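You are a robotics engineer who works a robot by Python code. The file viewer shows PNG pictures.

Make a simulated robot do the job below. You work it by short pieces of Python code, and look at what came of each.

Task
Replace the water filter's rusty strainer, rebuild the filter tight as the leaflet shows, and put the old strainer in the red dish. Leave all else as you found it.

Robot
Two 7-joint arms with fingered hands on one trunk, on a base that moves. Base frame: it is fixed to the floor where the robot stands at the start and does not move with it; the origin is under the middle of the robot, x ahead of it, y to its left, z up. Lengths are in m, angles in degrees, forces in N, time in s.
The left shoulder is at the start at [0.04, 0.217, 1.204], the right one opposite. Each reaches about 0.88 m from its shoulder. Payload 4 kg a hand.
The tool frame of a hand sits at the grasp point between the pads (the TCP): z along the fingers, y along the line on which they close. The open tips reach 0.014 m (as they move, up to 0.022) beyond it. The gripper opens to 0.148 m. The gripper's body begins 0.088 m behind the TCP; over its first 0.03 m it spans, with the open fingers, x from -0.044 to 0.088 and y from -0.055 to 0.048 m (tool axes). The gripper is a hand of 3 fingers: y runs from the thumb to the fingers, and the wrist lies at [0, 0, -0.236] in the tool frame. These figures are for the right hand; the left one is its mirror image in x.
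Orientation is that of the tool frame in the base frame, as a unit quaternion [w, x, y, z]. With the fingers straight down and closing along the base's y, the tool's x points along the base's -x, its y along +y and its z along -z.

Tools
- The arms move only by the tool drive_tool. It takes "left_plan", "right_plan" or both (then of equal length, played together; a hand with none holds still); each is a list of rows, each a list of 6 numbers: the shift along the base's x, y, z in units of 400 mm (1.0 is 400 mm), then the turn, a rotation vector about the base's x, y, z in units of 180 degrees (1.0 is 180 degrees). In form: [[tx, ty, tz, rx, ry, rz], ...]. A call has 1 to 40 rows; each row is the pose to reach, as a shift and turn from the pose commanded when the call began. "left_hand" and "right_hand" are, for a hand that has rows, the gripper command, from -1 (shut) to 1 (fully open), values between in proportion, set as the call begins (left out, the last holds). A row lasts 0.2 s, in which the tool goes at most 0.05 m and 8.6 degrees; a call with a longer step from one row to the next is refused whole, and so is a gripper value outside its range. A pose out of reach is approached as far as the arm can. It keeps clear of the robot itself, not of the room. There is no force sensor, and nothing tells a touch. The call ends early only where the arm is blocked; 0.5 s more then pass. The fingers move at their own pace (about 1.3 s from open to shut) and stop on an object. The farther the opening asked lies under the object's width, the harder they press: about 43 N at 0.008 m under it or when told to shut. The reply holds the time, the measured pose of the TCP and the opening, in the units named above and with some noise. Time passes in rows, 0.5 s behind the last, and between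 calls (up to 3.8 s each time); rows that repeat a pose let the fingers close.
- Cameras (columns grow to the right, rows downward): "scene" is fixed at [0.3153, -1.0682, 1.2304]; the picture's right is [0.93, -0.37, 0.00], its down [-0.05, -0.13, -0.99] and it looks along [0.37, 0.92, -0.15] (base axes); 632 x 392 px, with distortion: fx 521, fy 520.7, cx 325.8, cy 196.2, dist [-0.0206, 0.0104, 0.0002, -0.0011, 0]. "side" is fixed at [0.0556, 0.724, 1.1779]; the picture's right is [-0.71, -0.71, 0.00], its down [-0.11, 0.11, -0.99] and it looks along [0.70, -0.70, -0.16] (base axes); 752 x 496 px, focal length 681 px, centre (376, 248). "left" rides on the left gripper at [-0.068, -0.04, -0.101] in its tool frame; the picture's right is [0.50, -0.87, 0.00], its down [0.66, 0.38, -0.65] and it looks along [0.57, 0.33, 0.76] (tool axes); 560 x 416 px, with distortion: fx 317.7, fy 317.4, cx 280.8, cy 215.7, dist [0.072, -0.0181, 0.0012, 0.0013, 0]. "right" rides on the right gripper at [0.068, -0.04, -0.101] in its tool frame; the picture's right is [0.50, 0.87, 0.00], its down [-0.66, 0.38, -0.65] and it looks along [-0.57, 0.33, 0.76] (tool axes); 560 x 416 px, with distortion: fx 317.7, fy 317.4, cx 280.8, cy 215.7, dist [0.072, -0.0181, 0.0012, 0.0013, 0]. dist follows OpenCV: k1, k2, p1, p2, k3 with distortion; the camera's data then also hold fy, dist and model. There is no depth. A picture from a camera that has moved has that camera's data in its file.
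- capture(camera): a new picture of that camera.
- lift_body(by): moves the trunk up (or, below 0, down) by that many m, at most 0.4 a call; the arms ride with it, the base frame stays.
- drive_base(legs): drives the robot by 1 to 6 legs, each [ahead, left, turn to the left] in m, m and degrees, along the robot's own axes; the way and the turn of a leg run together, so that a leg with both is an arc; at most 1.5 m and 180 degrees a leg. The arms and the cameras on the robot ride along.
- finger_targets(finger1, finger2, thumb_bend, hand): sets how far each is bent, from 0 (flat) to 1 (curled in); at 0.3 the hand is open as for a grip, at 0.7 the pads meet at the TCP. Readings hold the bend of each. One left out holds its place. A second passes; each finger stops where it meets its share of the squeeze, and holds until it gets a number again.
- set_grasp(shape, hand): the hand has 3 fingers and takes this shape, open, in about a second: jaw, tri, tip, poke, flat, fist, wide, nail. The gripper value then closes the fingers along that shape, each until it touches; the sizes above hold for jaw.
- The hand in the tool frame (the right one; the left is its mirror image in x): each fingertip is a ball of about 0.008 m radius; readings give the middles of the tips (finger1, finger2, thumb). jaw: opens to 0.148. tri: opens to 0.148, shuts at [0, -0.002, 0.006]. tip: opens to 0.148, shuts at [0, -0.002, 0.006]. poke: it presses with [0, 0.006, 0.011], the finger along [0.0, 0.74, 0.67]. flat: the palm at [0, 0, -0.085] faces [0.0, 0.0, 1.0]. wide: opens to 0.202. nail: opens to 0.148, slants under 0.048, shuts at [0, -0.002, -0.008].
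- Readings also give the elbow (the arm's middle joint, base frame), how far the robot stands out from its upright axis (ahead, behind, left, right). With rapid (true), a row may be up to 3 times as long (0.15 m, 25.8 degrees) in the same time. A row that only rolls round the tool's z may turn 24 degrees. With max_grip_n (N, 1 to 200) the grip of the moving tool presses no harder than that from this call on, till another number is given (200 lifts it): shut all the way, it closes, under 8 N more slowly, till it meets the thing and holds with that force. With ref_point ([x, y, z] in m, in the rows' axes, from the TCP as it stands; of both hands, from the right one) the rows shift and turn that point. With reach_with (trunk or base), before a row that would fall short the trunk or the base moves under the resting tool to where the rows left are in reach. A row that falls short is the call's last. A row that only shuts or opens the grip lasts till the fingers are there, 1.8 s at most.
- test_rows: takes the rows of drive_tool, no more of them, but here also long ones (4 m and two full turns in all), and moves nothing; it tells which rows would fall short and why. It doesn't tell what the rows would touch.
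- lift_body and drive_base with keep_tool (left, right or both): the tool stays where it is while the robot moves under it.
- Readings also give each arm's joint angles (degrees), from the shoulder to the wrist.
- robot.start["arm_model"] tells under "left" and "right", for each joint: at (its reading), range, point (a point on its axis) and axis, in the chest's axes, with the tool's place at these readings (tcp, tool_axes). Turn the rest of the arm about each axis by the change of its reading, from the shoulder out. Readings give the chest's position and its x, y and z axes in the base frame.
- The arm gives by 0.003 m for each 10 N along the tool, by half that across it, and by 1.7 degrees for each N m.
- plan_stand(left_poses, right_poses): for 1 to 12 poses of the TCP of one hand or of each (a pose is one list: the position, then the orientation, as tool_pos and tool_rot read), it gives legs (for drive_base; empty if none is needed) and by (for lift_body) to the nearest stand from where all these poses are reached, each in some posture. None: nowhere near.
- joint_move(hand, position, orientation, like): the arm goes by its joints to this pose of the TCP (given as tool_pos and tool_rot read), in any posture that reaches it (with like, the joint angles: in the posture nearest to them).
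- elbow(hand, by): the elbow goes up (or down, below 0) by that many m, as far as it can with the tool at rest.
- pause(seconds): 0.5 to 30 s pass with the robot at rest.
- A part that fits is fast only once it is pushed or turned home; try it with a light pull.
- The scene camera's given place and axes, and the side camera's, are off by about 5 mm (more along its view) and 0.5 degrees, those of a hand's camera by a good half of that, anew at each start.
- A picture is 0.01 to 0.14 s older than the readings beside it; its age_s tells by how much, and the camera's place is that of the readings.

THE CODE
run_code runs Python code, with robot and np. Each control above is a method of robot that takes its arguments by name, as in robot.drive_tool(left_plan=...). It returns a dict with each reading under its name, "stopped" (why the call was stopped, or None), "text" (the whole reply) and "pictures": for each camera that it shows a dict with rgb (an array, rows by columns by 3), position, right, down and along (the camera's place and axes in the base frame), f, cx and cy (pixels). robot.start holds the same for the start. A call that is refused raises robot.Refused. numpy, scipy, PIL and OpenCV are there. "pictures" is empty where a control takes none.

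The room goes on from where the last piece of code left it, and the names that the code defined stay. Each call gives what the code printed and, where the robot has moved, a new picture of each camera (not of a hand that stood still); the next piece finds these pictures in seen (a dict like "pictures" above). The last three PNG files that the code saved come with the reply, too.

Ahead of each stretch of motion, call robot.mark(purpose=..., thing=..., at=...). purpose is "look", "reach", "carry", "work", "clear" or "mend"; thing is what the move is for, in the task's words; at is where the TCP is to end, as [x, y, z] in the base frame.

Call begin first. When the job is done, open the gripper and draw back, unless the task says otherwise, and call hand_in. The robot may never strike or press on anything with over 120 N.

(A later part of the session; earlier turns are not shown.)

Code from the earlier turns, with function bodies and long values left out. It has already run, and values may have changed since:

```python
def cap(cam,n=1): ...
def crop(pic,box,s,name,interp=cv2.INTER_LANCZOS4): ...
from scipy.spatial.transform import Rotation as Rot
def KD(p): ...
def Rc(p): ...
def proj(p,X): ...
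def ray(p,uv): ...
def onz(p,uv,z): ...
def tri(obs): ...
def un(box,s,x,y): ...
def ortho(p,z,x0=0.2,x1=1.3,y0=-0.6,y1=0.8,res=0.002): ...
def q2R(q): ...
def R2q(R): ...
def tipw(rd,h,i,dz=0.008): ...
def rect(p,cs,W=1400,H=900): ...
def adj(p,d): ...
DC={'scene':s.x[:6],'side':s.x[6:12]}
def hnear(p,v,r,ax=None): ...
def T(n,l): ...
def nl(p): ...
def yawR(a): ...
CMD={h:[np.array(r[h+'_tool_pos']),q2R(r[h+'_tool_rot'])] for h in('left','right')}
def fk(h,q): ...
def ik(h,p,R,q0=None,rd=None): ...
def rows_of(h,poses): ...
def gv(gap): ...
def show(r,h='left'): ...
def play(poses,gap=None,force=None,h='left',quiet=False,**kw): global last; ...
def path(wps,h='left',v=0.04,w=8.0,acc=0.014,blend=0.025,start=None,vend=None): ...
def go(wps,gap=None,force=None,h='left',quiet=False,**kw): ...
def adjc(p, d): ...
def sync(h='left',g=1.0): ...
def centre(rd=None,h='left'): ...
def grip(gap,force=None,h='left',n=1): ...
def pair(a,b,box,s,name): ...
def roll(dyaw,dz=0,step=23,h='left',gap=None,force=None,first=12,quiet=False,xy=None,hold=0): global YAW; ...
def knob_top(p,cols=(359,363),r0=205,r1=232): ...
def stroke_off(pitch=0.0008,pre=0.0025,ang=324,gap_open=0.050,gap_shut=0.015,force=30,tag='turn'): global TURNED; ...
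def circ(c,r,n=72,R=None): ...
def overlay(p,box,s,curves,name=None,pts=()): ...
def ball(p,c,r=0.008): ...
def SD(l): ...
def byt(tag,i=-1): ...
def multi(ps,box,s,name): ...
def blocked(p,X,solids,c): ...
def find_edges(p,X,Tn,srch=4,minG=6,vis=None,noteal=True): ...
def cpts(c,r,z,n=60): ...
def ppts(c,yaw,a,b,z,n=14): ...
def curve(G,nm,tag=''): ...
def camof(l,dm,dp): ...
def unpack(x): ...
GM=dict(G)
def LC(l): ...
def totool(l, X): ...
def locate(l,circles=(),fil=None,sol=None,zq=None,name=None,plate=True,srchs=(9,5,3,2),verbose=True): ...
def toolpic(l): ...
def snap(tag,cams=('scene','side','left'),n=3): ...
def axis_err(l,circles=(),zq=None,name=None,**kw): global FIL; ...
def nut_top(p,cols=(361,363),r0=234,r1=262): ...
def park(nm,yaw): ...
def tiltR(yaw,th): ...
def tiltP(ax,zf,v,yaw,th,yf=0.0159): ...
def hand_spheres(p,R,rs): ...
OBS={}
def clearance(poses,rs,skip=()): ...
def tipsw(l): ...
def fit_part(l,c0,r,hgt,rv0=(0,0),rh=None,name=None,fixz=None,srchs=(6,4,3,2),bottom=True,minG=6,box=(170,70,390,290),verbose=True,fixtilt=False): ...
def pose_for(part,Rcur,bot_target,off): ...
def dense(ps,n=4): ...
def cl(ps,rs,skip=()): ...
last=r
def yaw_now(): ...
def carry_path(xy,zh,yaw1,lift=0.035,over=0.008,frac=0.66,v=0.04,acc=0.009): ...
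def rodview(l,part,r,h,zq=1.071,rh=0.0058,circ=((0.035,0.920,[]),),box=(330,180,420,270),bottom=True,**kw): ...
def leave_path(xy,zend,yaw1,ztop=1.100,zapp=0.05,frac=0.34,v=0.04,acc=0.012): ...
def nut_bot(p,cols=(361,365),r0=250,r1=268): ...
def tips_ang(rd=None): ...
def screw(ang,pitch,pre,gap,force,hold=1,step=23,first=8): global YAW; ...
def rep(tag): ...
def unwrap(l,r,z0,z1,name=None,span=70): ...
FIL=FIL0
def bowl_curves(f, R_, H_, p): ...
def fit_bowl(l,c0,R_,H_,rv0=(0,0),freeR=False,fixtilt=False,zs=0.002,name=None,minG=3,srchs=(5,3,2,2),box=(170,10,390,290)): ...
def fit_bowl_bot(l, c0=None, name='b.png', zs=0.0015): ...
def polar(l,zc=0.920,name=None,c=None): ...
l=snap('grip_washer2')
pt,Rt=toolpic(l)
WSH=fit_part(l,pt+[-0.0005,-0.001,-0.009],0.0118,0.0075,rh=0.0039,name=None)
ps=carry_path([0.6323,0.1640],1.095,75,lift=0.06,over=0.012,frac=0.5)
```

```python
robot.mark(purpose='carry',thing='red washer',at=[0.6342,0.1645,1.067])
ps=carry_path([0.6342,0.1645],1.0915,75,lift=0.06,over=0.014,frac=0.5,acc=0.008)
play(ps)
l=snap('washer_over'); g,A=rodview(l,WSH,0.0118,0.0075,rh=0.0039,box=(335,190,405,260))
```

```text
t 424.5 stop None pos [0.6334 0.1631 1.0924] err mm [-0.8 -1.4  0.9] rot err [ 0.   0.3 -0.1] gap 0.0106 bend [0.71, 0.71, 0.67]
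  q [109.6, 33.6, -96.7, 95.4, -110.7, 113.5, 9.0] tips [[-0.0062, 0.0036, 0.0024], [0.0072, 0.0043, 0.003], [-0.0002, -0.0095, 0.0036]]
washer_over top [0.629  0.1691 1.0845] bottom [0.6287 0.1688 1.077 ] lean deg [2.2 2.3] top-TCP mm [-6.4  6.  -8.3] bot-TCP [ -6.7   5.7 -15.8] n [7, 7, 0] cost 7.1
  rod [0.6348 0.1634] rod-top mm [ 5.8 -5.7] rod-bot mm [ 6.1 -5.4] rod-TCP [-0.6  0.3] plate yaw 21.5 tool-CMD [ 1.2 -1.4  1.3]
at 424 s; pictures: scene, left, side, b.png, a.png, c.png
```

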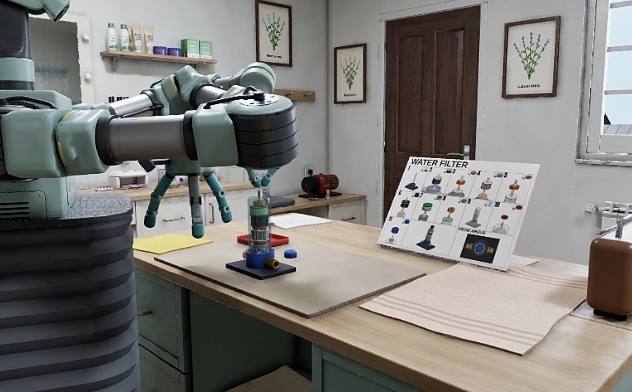

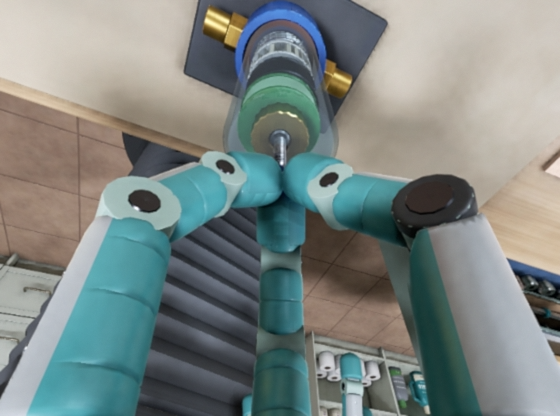

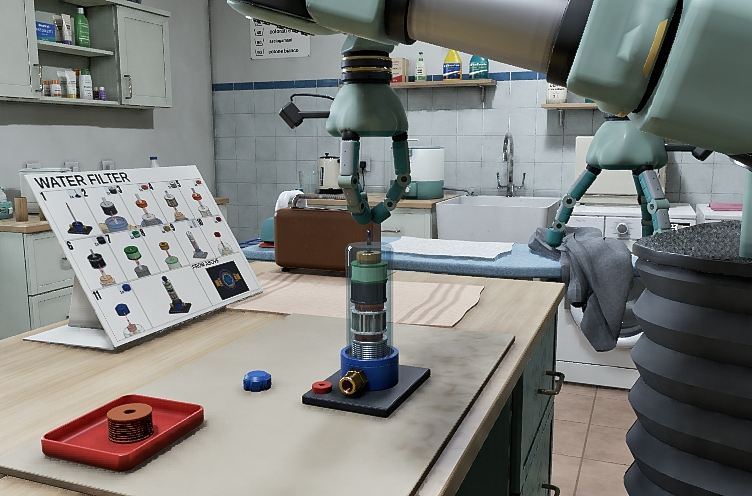

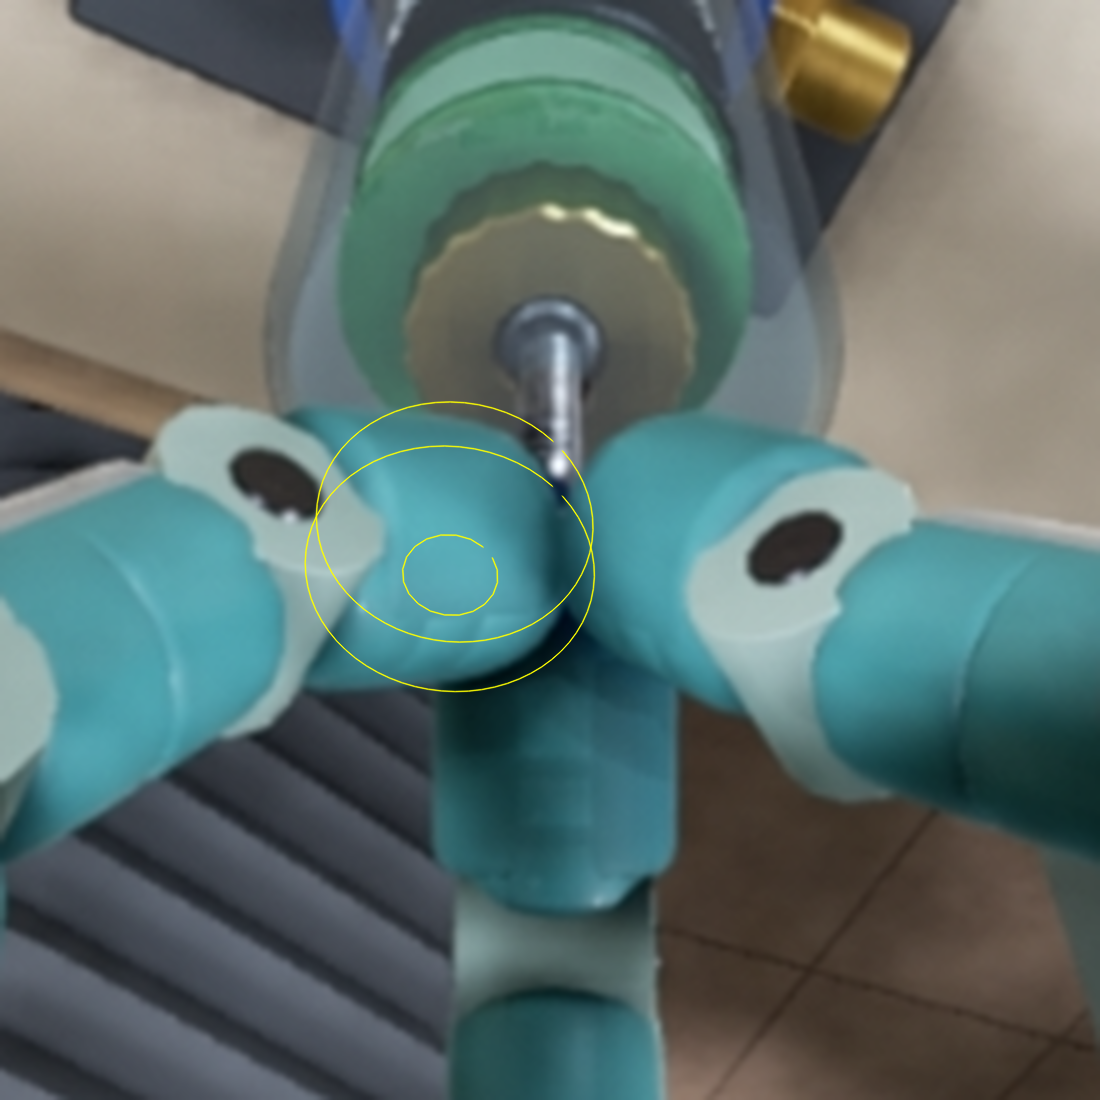

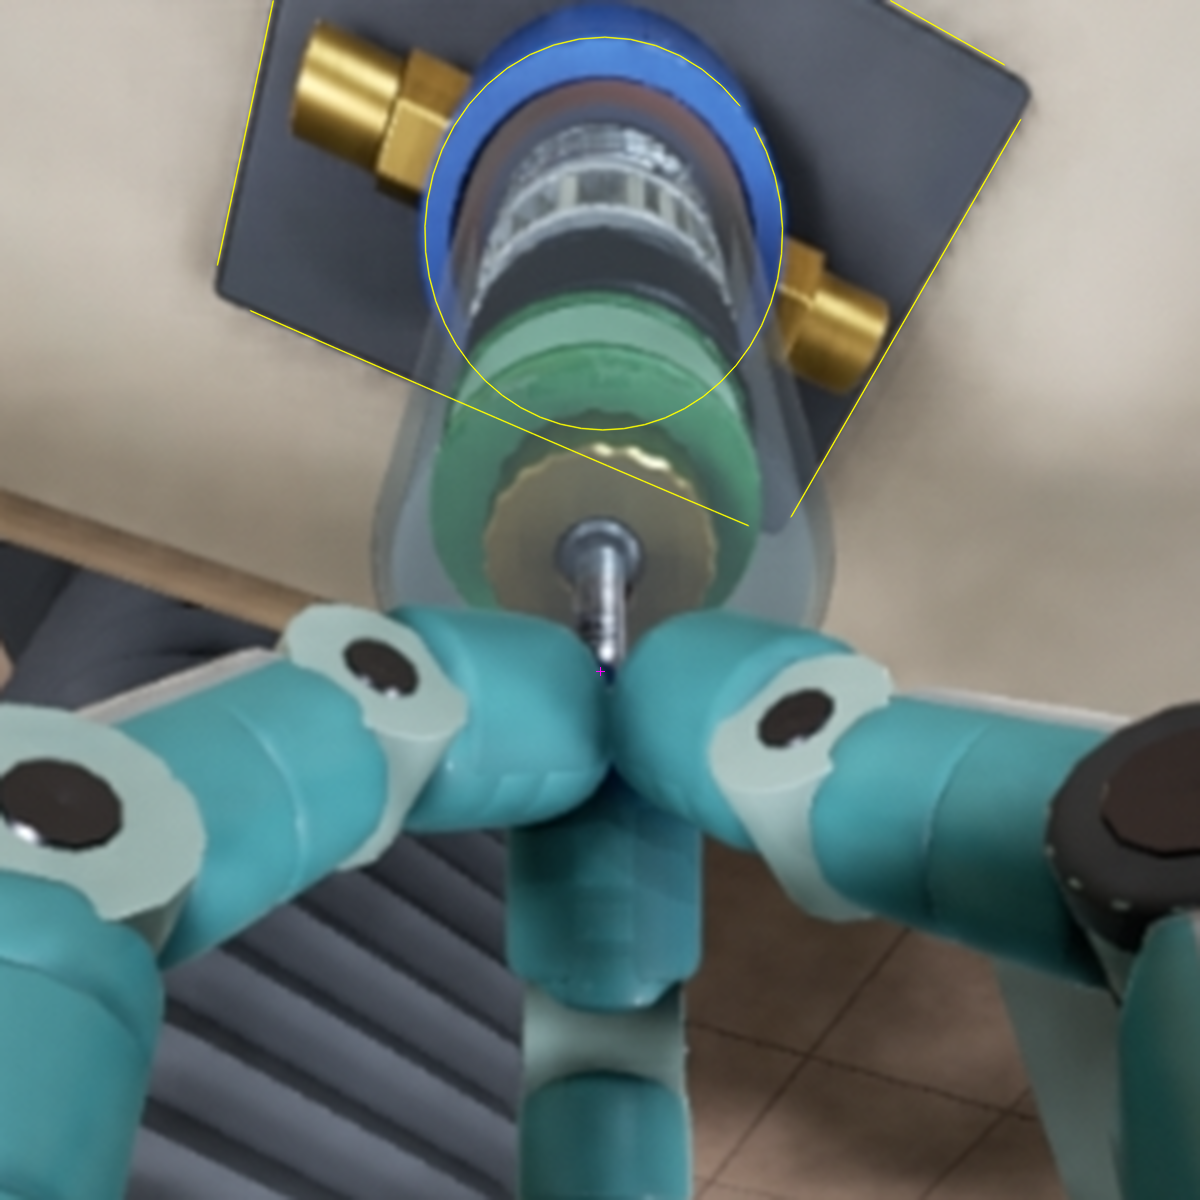

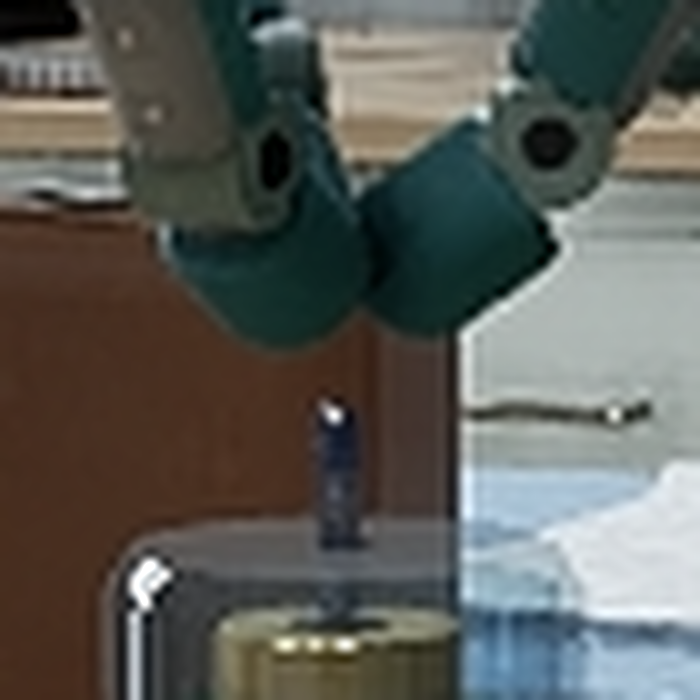

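```python
s=cap('side',6); sp=adj(s,DC['side'])
crop(s,(290,340,440,425),9,'a.png')
sc=cap('scene',6); crop(sc,(215,225,315,290),12,'b.png')
for z in (0.8885,0.886): print(onz(sp,(321.3,383.8),z))
print(GM,FIL)
```

```text
[0.6531 0.2188 0.8885]
[0.6583 0.2144 0.886 ]
{'cx': np.float64(0.635852328538986), 'cy': np.float64(0.1648545112916616), 'yaw': np.float64(0.41083779034680484), 'a': np.float64(0.05471586255573206), 'b': np.float64(0.07432961076194644), 'zp': np.float64(0.8808282544553927), 'rk': np.float64(0.011681433609580936), 'zk': np.float64(1.0798356638451272), 'rw': np.float64(0.011761893714084192), 'zw': np.float64(1.061118717363144), 'rg': 0.022, 'zg': np.float64(1.0316311112633303), 'rn': np.float64(0.014555731741732969), 'zn': np.float64(1.0438172701011863), 'rr': np.float64(0.0022), 'zr': np.float64(1.071)} [0.634  0.163  0.3752]
at 424 s; pictures: a.png, b.png
```

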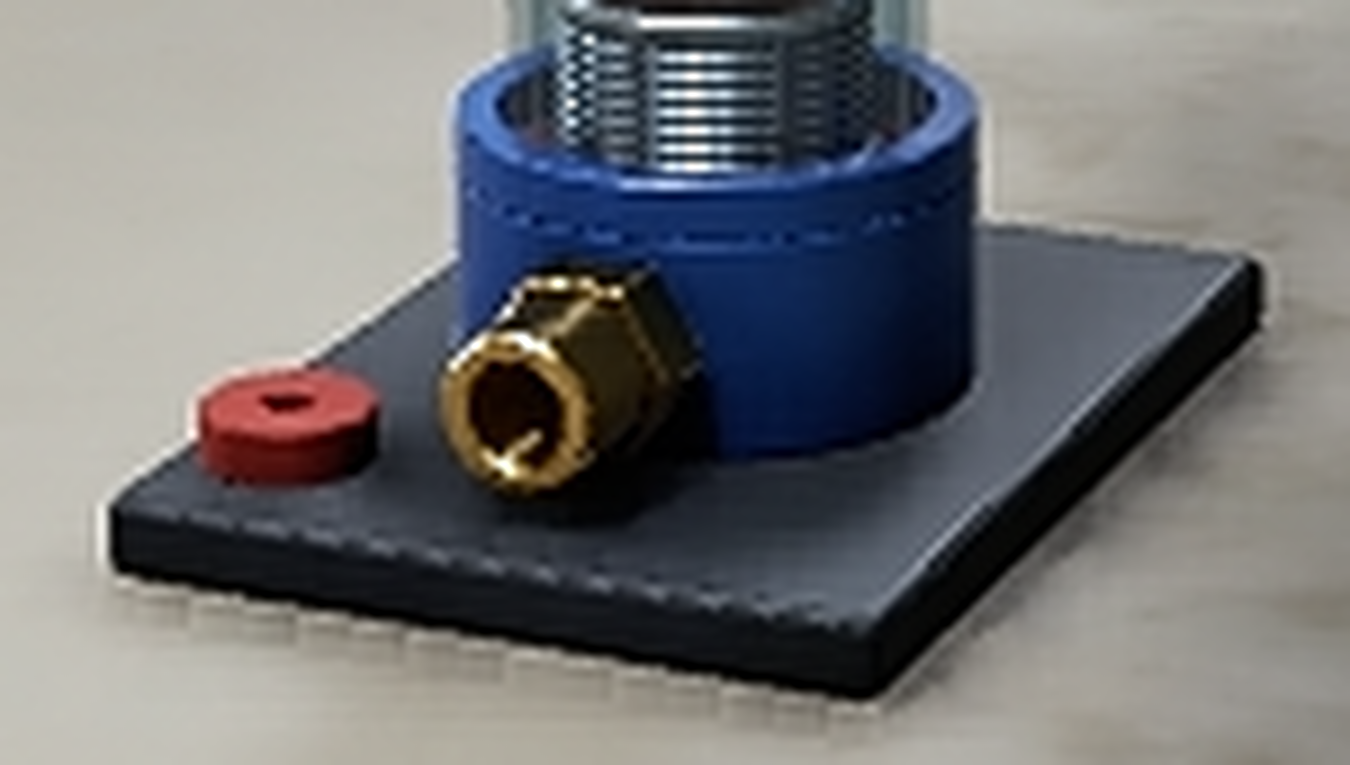

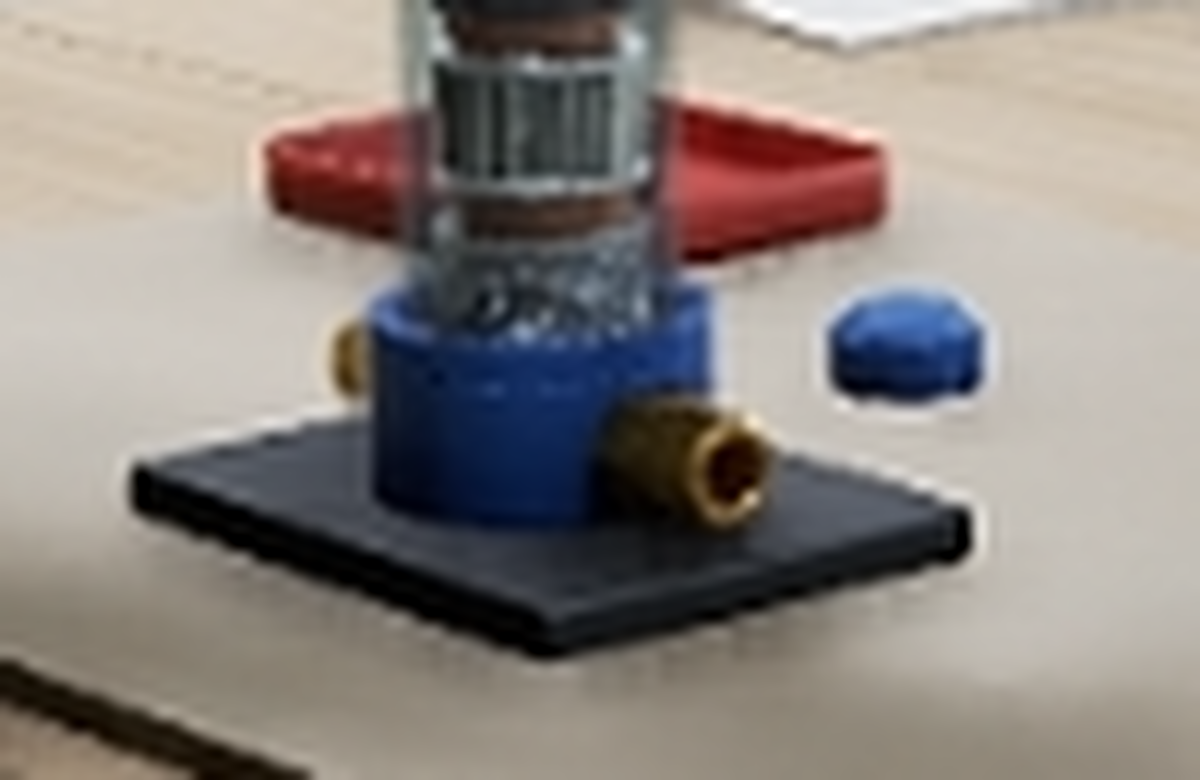

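```python
c0=np.array([0.6340,0.1628]); yw=np.radians(21.5); e1=np.array([np.cos(yw),np.sin(yw)]); e2=np.array([-np.sin(yw),np.cos(yw)])
cor=np.array([np.r_[c0+s1*GM['a']*e1+s2*GM['b']*e2,0.8808] for s1,s2 in[(1,1),(-1,1),(-1,-1),(1,-1),(1,1)]]); print(cor)
W0=onz(sp,(321.6,384.2),0.8883); print(W0,'plate frame',(W0[:2]-c0)@e1,(W0[:2]-c0)@e2,'dist',np.linalg.norm(W0[:2]-c0))
overlay(sp,(290,340,440,425),9,[cor,cpts(W0[:2],0.0118,0.8883,40)[0],cpts(W0[:2],0.0118,0.8808,40)[0],cpts(c0,0.035,0.920,60)[0]],'a.png')
# the same estimate for the washer's former place, known from the hand camera
q=byt('over_washer'); crop(q['side'],(240,395,280,430),20,'b.png')
```

```text
[[0.6577 0.252  0.8808]
 [0.5558 0.2119 0.8808]
 [0.6103 0.0736 0.8808]
 [0.7122 0.1137 0.8808]
 [0.6577 0.252  0.8808]]
[0.6522 0.2191 0.8883] plate frame 0.03756386798216687 0.0457041753583893 dist 0.059160086400985426
at 424 s; pictures: a.png, b.png
```

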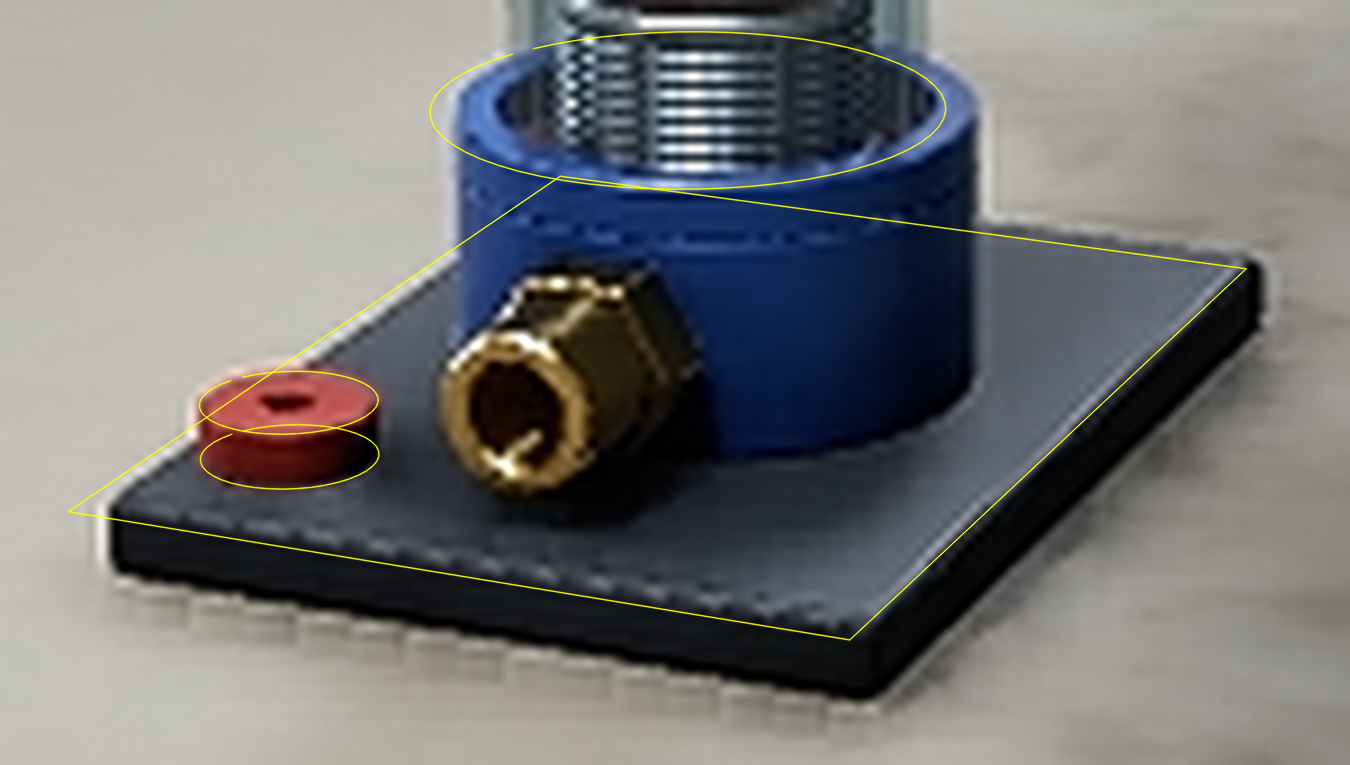

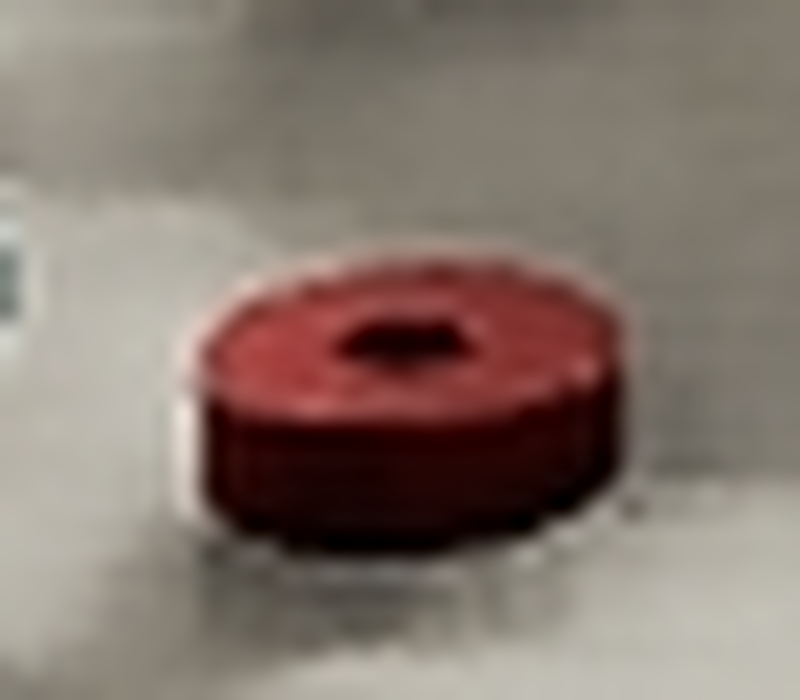

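```python
def PF(u,v,z): return np.r_[c0+u*e1+v*e2,z]
def ring(v,r,zc,n=30):
    a=np.linspace(0,2*np.pi,n); return np.array([PF(r*np.cos(t),v,zc+r*np.sin(t)) for t in a])
q=byt('at_washer2'); p=LC(q)
cv=[ring(0.065,0.0102,0.8965),ring(0.047,0.0102,0.8965),ring(0.047,0.0135,0.8965),ring(0.034,0.0135,0.8965),np.array([PF(*c_) for c_ in[(.0547,-.0743,.8808),(.0547,.0743,.8808),(-.0547,.0743,.8808)]])]
overlay(p,(280,230,480,416),6,cv,'a.png')
q=byt('washer_over'); overlay(LC(q),(170,0,330,110),7,cv,'b.png')
for t in ['pre_pleat','grip_pleat','pre_str','pinch_str','lift_str','pivot_str','thumb_str','pre_new','grip_new','new_mid','new_thumb_open','new_pivot','new_seated','new_released','grip_ring1b']:
    r=byt(t)['rd']; print(t,r['left_finger_gap'],[v for k_,v in r.items() if 'bend' in k_ and 'left' in k_],r['left_fingertips'])
```

```text
pre_pleat 0.0733 [[0.51, 0.51, 0.5]] [[-0.0383, 0.0217, 0.0051], [0.039, 0.0216, 0.0056], [0.0003, -0.045, 0.0059]]
grip_pleat 0.0407 [[0.58, 0.58, 0.61]] [[-0.0276, 0.0136, 0.006], [0.0272, 0.0147, 0.0048], [-0.0005, -0.0207, 0.0048]]
pre_str 0.072 [[0.51, 0.51, 0.5]] [[-0.037, 0.0216, 0.0057], [0.0381, 0.0217, 0.0058], [-0.0002, -0.0439, 0.0058]]
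pinch_str 0.0497 [[0.57, 0.57, 0.5]] [[-0.0277, 0.0152, 0.0079], [0.0279, 0.0151, 0.0095], [-0.0002, -0.0439, 0.0058]]
lift_str 0.0485 [[0.57, 0.57, 0.5]] [[-0.0264, 0.0141, 0.0092], [0.0285, 0.0143, 0.0092], [-0.0002, -0.0439, 0.0058]]
pivot_str 0.048 [[0.57, 0.57, 0.5]] [[-0.0264, 0.0132, 0.0093], [0.0281, 0.0137, 0.008], [-0.0002, -0.0439, 0.0058]]
thumb_str 0.029 [[0.57, 0.57, 0.66]] [[-0.0264, 0.0132, 0.0093], [0.0281, 0.0137, 0.008], [-0.0001, -0.0212, 0.0087]]
pre_new 0.0714 [[0.51, 0.51, 0.51]] [[-0.0386, 0.0219, 0.0061], [0.0386, 0.0224, 0.0054], [0.0005, -0.0439, 0.0055]]
grip_new 0.0222 [[0.57, 0.57, 0.68]] [[-0.028, 0.014, 0.0075], [0.0266, 0.014, 0.0083], [0.0002, -0.0113, 0.0053]]
new_mid 0.022 [[0.57, 0.57, 0.68]] [[-0.0269, 0.014, 0.0085], [0.0283, 0.0123, 0.0089], [0.0002, -0.0101, 0.0061]]
new_thumb_open 0.0413 [[0.57, 0.57, 0.56]] [[-0.0269, 0.014, 0.0085], [0.0283, 0.0123, 0.0089], [-0.0003, -0.0365, 0.0062]]
new_pivot 0.0413 [[0.57, 0.58, 0.56]] [[-0.0277, 0.0132, 0.0076], [0.0269, 0.0128, 0.0081], [-0.0003, -0.0365, 0.0062]]
new_seated 0.042 [[0.57, 0.57, 0.56]] [[-0.0276, 0.0143, 0.0083], [0.0269, 0.0128, 0.0081], [-0.0003, -0.0365, 0.0062]]
new_released 0.0711 [[0.51, 0.51, 0.51]] [[-0.0376, 0.0204, 0.0063], [0.0378, 0.0215, 0.0063], [0.0005, -0.0441, 0.0064]]
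grip_ring1b 0.0323 [[0.62, 0.62, 0.62]] [[-0.0203, 0.011, 0.0049], [0.0201, 0.0106, 0.0055], [-0.0002, -0.0225, 0.0053]]
at 424 s; pictures: a.png, b.png
```

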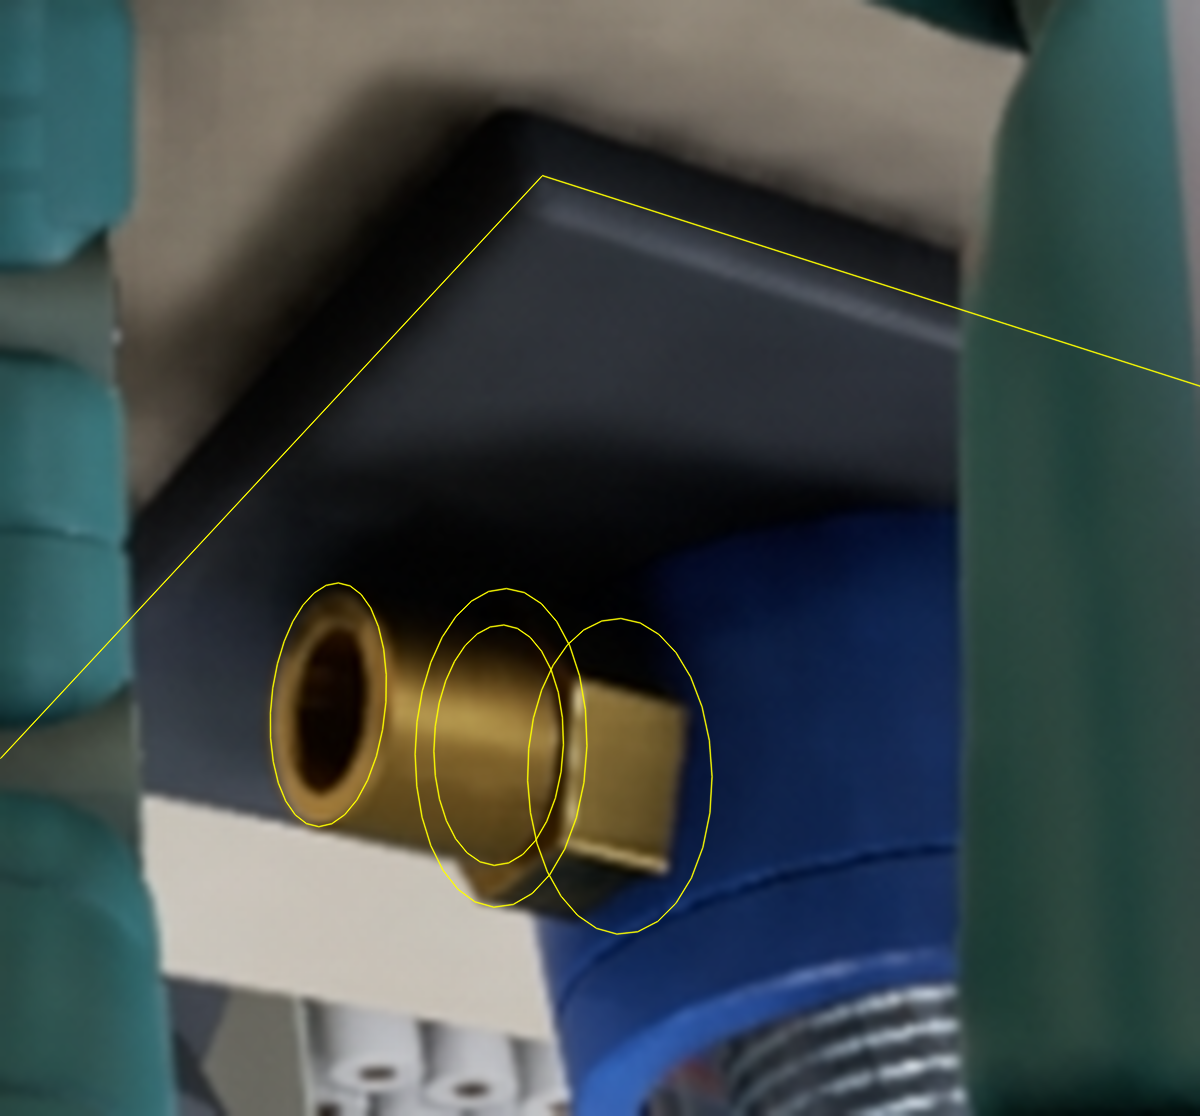

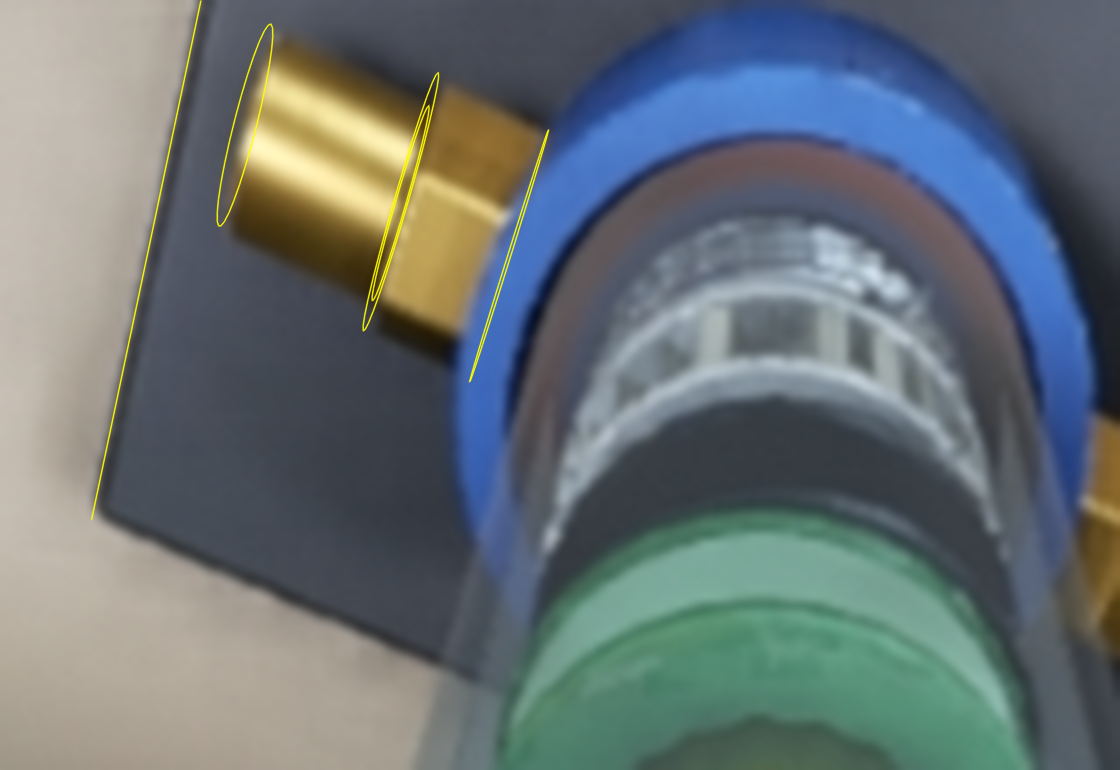

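```python
def dist_f(C):
    u=(C[:,:2]-c0)@e1; v=(C[:,:2]-c0)@e2; z=C[:,2]; r=np.hypot(u,v)
    def comb(a,b): return np.where((a>0)&(b>0),np.hypot(a,b),np.maximum(a,b))
    rp=np.hypot(u,z-0.8965)
    return dict(cup=comb(r-0.0355,z-0.920),bowl=comb(r-0.029,z-1.054),rod=comb(r-0.003,z-1.072),tube=comb(rp-0.0102,abs(v)-0.0645),hexa=comb(rp-0.0135,abs(v)-0.0465),
                knob=comb(np.linalg.norm(C[:,:2]-OBS['knob'][0],axis=1)-0.018,z-0.889))
def clf(poses,rs):
    out={}
    for j,(p,R) in enumerate(poses):
        C,rad,nm=hand_spheres(np.array(p),R,rs)
        for o,d in dist_f(C).items():
            d=d-rad; i=d.argmin()
            if o not in out or d[i]<out[o][0]: out[o]=(d[i],j,nm[i])
    return {o:(round(float(v[0])*1000,1),v[1],v[2]) for o,v in out.items()}
W=np.array([0.6537,0.2228])
def pinch_pose(W,yaw,th,d=0.0105,zt=0.8808+0.0095):
    # washer centre at tool (0,d,0.0052); the hand leans toward the thumb's side by th
    R=yawR(yaw)*Rot.from_euler('x',th,degrees=True)
    if (R.apply([0,0,-1])@R.apply([0,-1,0])*0+R.apply([0,0,-1])[:2]@yawR(yaw).apply([0,-1,0])[:2])<0: R=yawR(yaw)*Rot.from_euler('x',-th,degrees=True)
    return np.r_[W,zt]-R.apply([0,d,0.0052]),R
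for yaw in (125,130,135,140,145,150):
    for th in (8,12,16):
        P,R=pinch_pose(W,yaw,th); c=clf([(P,R)],[0.028,0.028,0.028]); tz=P+R.apply([0,-0.028,0.0055])
        print(yaw,th,{k_:(v[0],v[2]) for k_,v in c.items() if v[0]<20},'thumb bottom over mat',round((tz[2]-0.0095-0.871)*1000,1),'thumb e1',round((tz[:2]-c0)@e1*1000,1))
print(np.round((tiltR(140,12)*pinch_pose(W,140,12)[1].inv()).magnitude(),3))
```

```text
125 8 {'cup': (-4.6, 'f30'), 'bowl': (1.9, 'f30'), 'tube': (10.5, 'f150'), 'hexa': (17.0, 'f30'), 'knob': (12.7, 'f270')} thumb bottom over mat 4.1 thumb e1 77.4
125 12 {'cup': (-3.5, 'f30'), 'bowl': (3.0, 'f30'), 'tube': (10.7, 'f150'), 'hexa': (17.7, 'f30'), 'knob': (11.0, 'f270')} thumb bottom over mat 1.5 thumb e1 76.9
125 16 {'cup': (-2.4, 'f30'), 'bowl': (4.1, 'f30'), 'tube': (11.0, 'f150'), 'hexa': (18.2, 'f30'), 'knob': (8.7, 'f270')} thumb bottom over mat -1.1 thumb e1 76.2
130 8 {'cup': (-1.3, 'f30'), 'bowl': (5.2, 'f30'), 'tube': (7.7, 'f150'), 'hexa': (18.9, 'f150'), 'knob': (15.6, 'f270')} thumb bottom over mat 4.1 thumb e1 76.4
130 12 {'cup': (-0.2, 'f30'), 'bowl': (6.3, 'f30'), 'tube': (8.2, 'f150'), 'hexa': (18.9, 'f150'), 'knob': (14.1, 'f270')} thumb bottom over mat 1.5 thumb e1 76.0
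130 16 {'cup': (0.9, 'f30'), 'bowl': (7.4, 'f30'), 'tube': (8.5, 'f150'), 'hexa': (18.9, 'f150'), 'knob': (12.2, 'f270')} thumb bottom over mat -1.1 thumb e1 75.3
135 8 {'cup': (2.1, 'f30'), 'bowl': (7.9, 'palm'), 'tube': (4.9, 'f150'), 'hexa': (16.9, 'f150'), 'knob': (19.1, 'f270')} thumb bottom over mat 4.1 thumb e1 75.2
135 12 {'cup': (3.1, 'f30'), 'bowl': (9.6, 'f30'), 'tube': (5.4, 'f150'), 'hexa': (16.9, 'f150'), 'knob': (17.9, 'f270')} thumb bottom over mat 1.5 thumb e1 74.8
135 16 {'cup': (4.2, 'f30'), 'bowl': (10.7, 'f30'), 'tube': (5.9, 'f150'), 'hexa': (16.9, 'f150'), 'knob': (16.3, 'f270')} thumb bottom over mat -1.1 thumb e1 74.2
140 8 {'cup': (5.4, 'f30'), 'bowl': (8.3, 'palm'), 'tube': (2.1, 'f150'), 'hexa': (14.9, 'f150')} thumb bottom over mat 4.1 thumb e1 73.8
140 12 {'cup': (6.5, 'f30'), 'bowl': (13.0, 'f30'), 'tube': (2.6, 'f150'), 'hexa': (14.9, 'f150')} thumb bottom over mat 1.5 thumb e1 73.4
140 16 {'cup': (7.5, 'f30'), 'bowl': (14.0, 'f30'), 'tube': (3.2, 'f150'), 'hexa': (14.9, 'f150')} thumb bottom over mat -1.1 thumb e1 72.8
145 8 {'cup': (8.8, 'f30'), 'bowl': (8.9, 'palm'), 'tube': (-0.7, 'f150'), 'hexa': (12.8, 'f150')} thumb bottom over mat 4.1 thumb e1 72.1
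145 12 {'cup': (9.7, 'f30'), 'bowl': (16.0, 'palm'), 'tube': (-0.2, 'f150'), 'hexa': (12.8, 'f150')} thumb bottom over mat 1.5 thumb e1 71.7
145 16 {'cup': (10.4, 'f30'), 'bowl': (16.9, 'f30'), 'tube': (0.4, 'f150'), 'hexa': (12.8, 'f150')} thumb bottom over mat -1.1 thumb e1 71.1
150 8 {'cup': (12.0, 'f30'), 'bowl': (9.7, 'palm'), 'tube': (-3.6, 'f150'), 'hexa': (10.7, 'f150')} thumb bottom over mat 4.1 thumb e1 70.1
150 12 {'cup': (12.6, 'f30'), 'bowl': (16.8, 'palm'), 'tube': (-3.0, 'f150'), 'hexa': (10.7, 'f150')} thumb bottom over mat 1.5 thumb e1 69.7
150 16 {'cup': (12.9, 'f30'), 'bowl': (19.4, 'f30'), 'tube': (-2.4, 'f150'), 'hexa': (10.7, 'f150')} thumb bottom over mat -1.1 thumb e1 69.2
0.0
at 424 s; pictures: none, as the robot has not moved
```

```python
YP,TH=137.5,8
Pg,Rg=pinch_pose(W,YP,TH,d=0.0108); out=np.array([np.cos(np.radians(62)),np.sin(np.radians(62)),0])
Ph=Pg+out*0.006+[0,0,0.022]; print(Pg,Ph)
P0=CMD['left'][0].copy()
ps=path([(P0+out*0.012+[0,0,0.008],yawR(80)),(np.r_[(Ph+out*0.030)[:2],1.075],tiltR(112,4)),(Ph+out*0.016+[0,0,0.055],tiltR(134,TH)),(Ph,Rg)],v=0.036,acc=0.010,vend=0.007,blend=0.03)
for p_,R_ in ps: print(np.round(p_,4))
print(clf(dense([tuple(CMD['left'])]+ps,3),[0.028]*3)); print(clf([(Pg,Rg)],[0.028]*3)); print(cl(ps,[0.028]*3,skip=('mat','bowl','cup','port1','port2','stack','nutp','rod','tip','ring2')))
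print(robot.test_rows(left_plan=rows_of('left',ps+[(Pg,Rg)]))['text'][:300]); print(ik('left',Pg,Rg))
```

```text
[0.6614 0.2312 0.8939] [0.6642 0.2365 0.9159]
[0.6358 0.1675 1.0938]
[0.6397 0.1751 1.0981]
[0.6462 0.1897 1.0954]
[0.6549 0.2096 1.0899]
[0.6636 0.2295 1.0843]
[0.6722 0.249  1.0784]
[0.6766 0.2595 1.0621]
[0.6756 0.2579 1.0322]
[0.6736 0.2541 0.9996]
[0.6712 0.2496 0.9701]
[0.6685 0.2445 0.9472]
[0.6662 0.2403 0.9307]
[0.6648 0.2376 0.9202]
[0.6642 0.2365 0.9159]
{'cup': (10.4, 44, 'f30'), 'bowl': (14.4, 44, 'palm'), 'rod': (6.7, 12, 'f30'), 'tube': (14.9, 44, 'f150'), 'hexa': (23.7, 44, 'f150'), 'knob': (29.7, 44, 'f270')}
{'cup': (4.0, 0, 'f30'), 'bowl': (8.4, 0, 'palm'), 'rod': (34.4, 0, 'palm'), 'tube': (3.8, 0, 'f150'), 'hexa': (16.1, 0, 'f150'), 'knob': (20.9, 0, 'f270')}
{'plate': (19.8, 41, 'f270'), 'knob': (29.7, 41, 'f270')}
every row is in reach
left fingertips at the last pose, as now bent (base frame): [[0.653, 0.232, 0.892], [0.664, 0.222, 0.892], [0.667, 0.236, 0.889]]
(array([  85.8,   39.6,  -97.8,   83.3, -112.3,   94.6,   61.8]), 0.0)
at 424 s; pictures: scene, side
```

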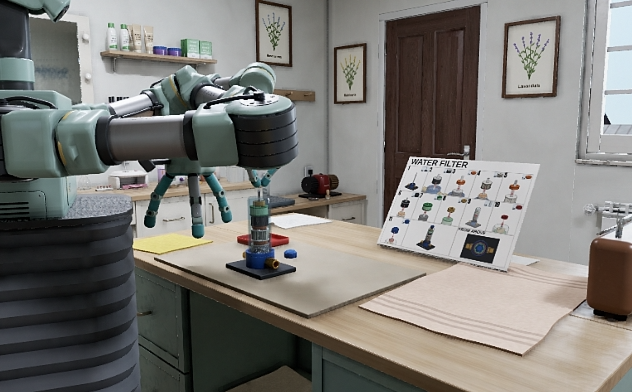

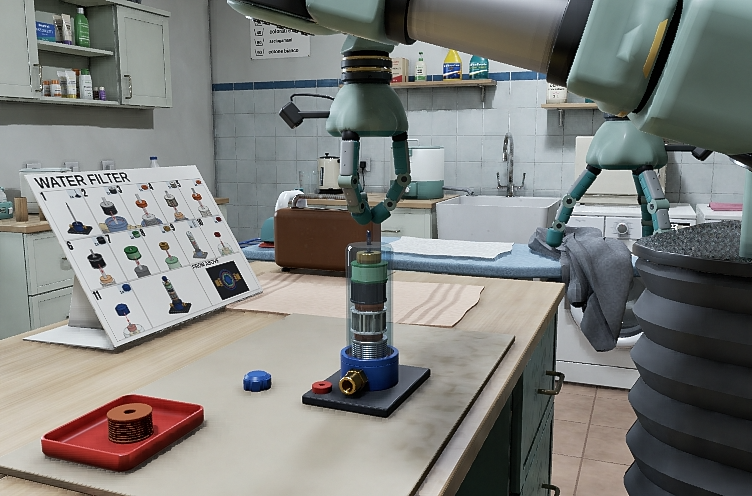

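```python
ps=path([(P0+out*0.012+[0,0,0.009],yawR(80)),(np.r_[(Ph+out*0.030)[:2],1.088],tiltR(112,4)),(Ph+out*0.016+[0,0,0.055],tiltR(134,TH)),(Ph,Rg)],v=0.036,acc=0.010,vend=0.007,blend=0.03)
c=clf(dense([tuple(CMD['left'])]+ps,3),[0.028]*3); print(c)
if min(v[0] for v in c.values())>6:
    robot.mark(purpose='mend',thing='red washer',at=[float(x) for x in Pg])
    play(ps,gap=0.043,force=6); YAW=YP
    l=snap('over_washer3',n=4); pt,Rt=toolpic(l); print(pt-CMD['left'][0])
    p=LC(l); print(proj(p,np.r_[W,0.888]))
    overlay(p,(150,60,430,300),5,[cpts(W,0.0118,0.888,40)[0],ring(0.0645,0.0102,0.8965),cpts(c0,0.035,0.920,60)[0],np.array([PF(*c_) for c_ in[(.0547,0,.8808),(.0547,.04,.8808),(.0547,.0743,.8808),(0,.0743,.8808)]])],'a.png')
```

```text
{'cup': (10.4, 44, 'f30'), 'bowl': (14.4, 44, 'palm'), 'rod': (10.6, 12, 'f30'), 'tube': (14.9, 44, 'f150'), 'hexa': (23.7, 44, 'f150'), 'knob': (29.7, 44, 'f270')}
t 427.7 stop None pos [0.6626 0.2353 0.9142] err mm [-1.6 -1.2 -1.7] rot err [-0.4  0.1 -0.2] gap 0.0442 bend [0.58, 0.58, 0.58]
  q [85.6, 41.0, -92.8, 85.2, -115.9, 100.7, 59.9] tips [[-0.0262, 0.0151, 0.0063], [0.0264, 0.0137, 0.0061], [-0.0001, -0.0287, 0.006]]
[ 0.0001 -0.0021 -0.0013]
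[[258.9181 169.4585]]
at 428 s; pictures: scene, left, side, a.png
```

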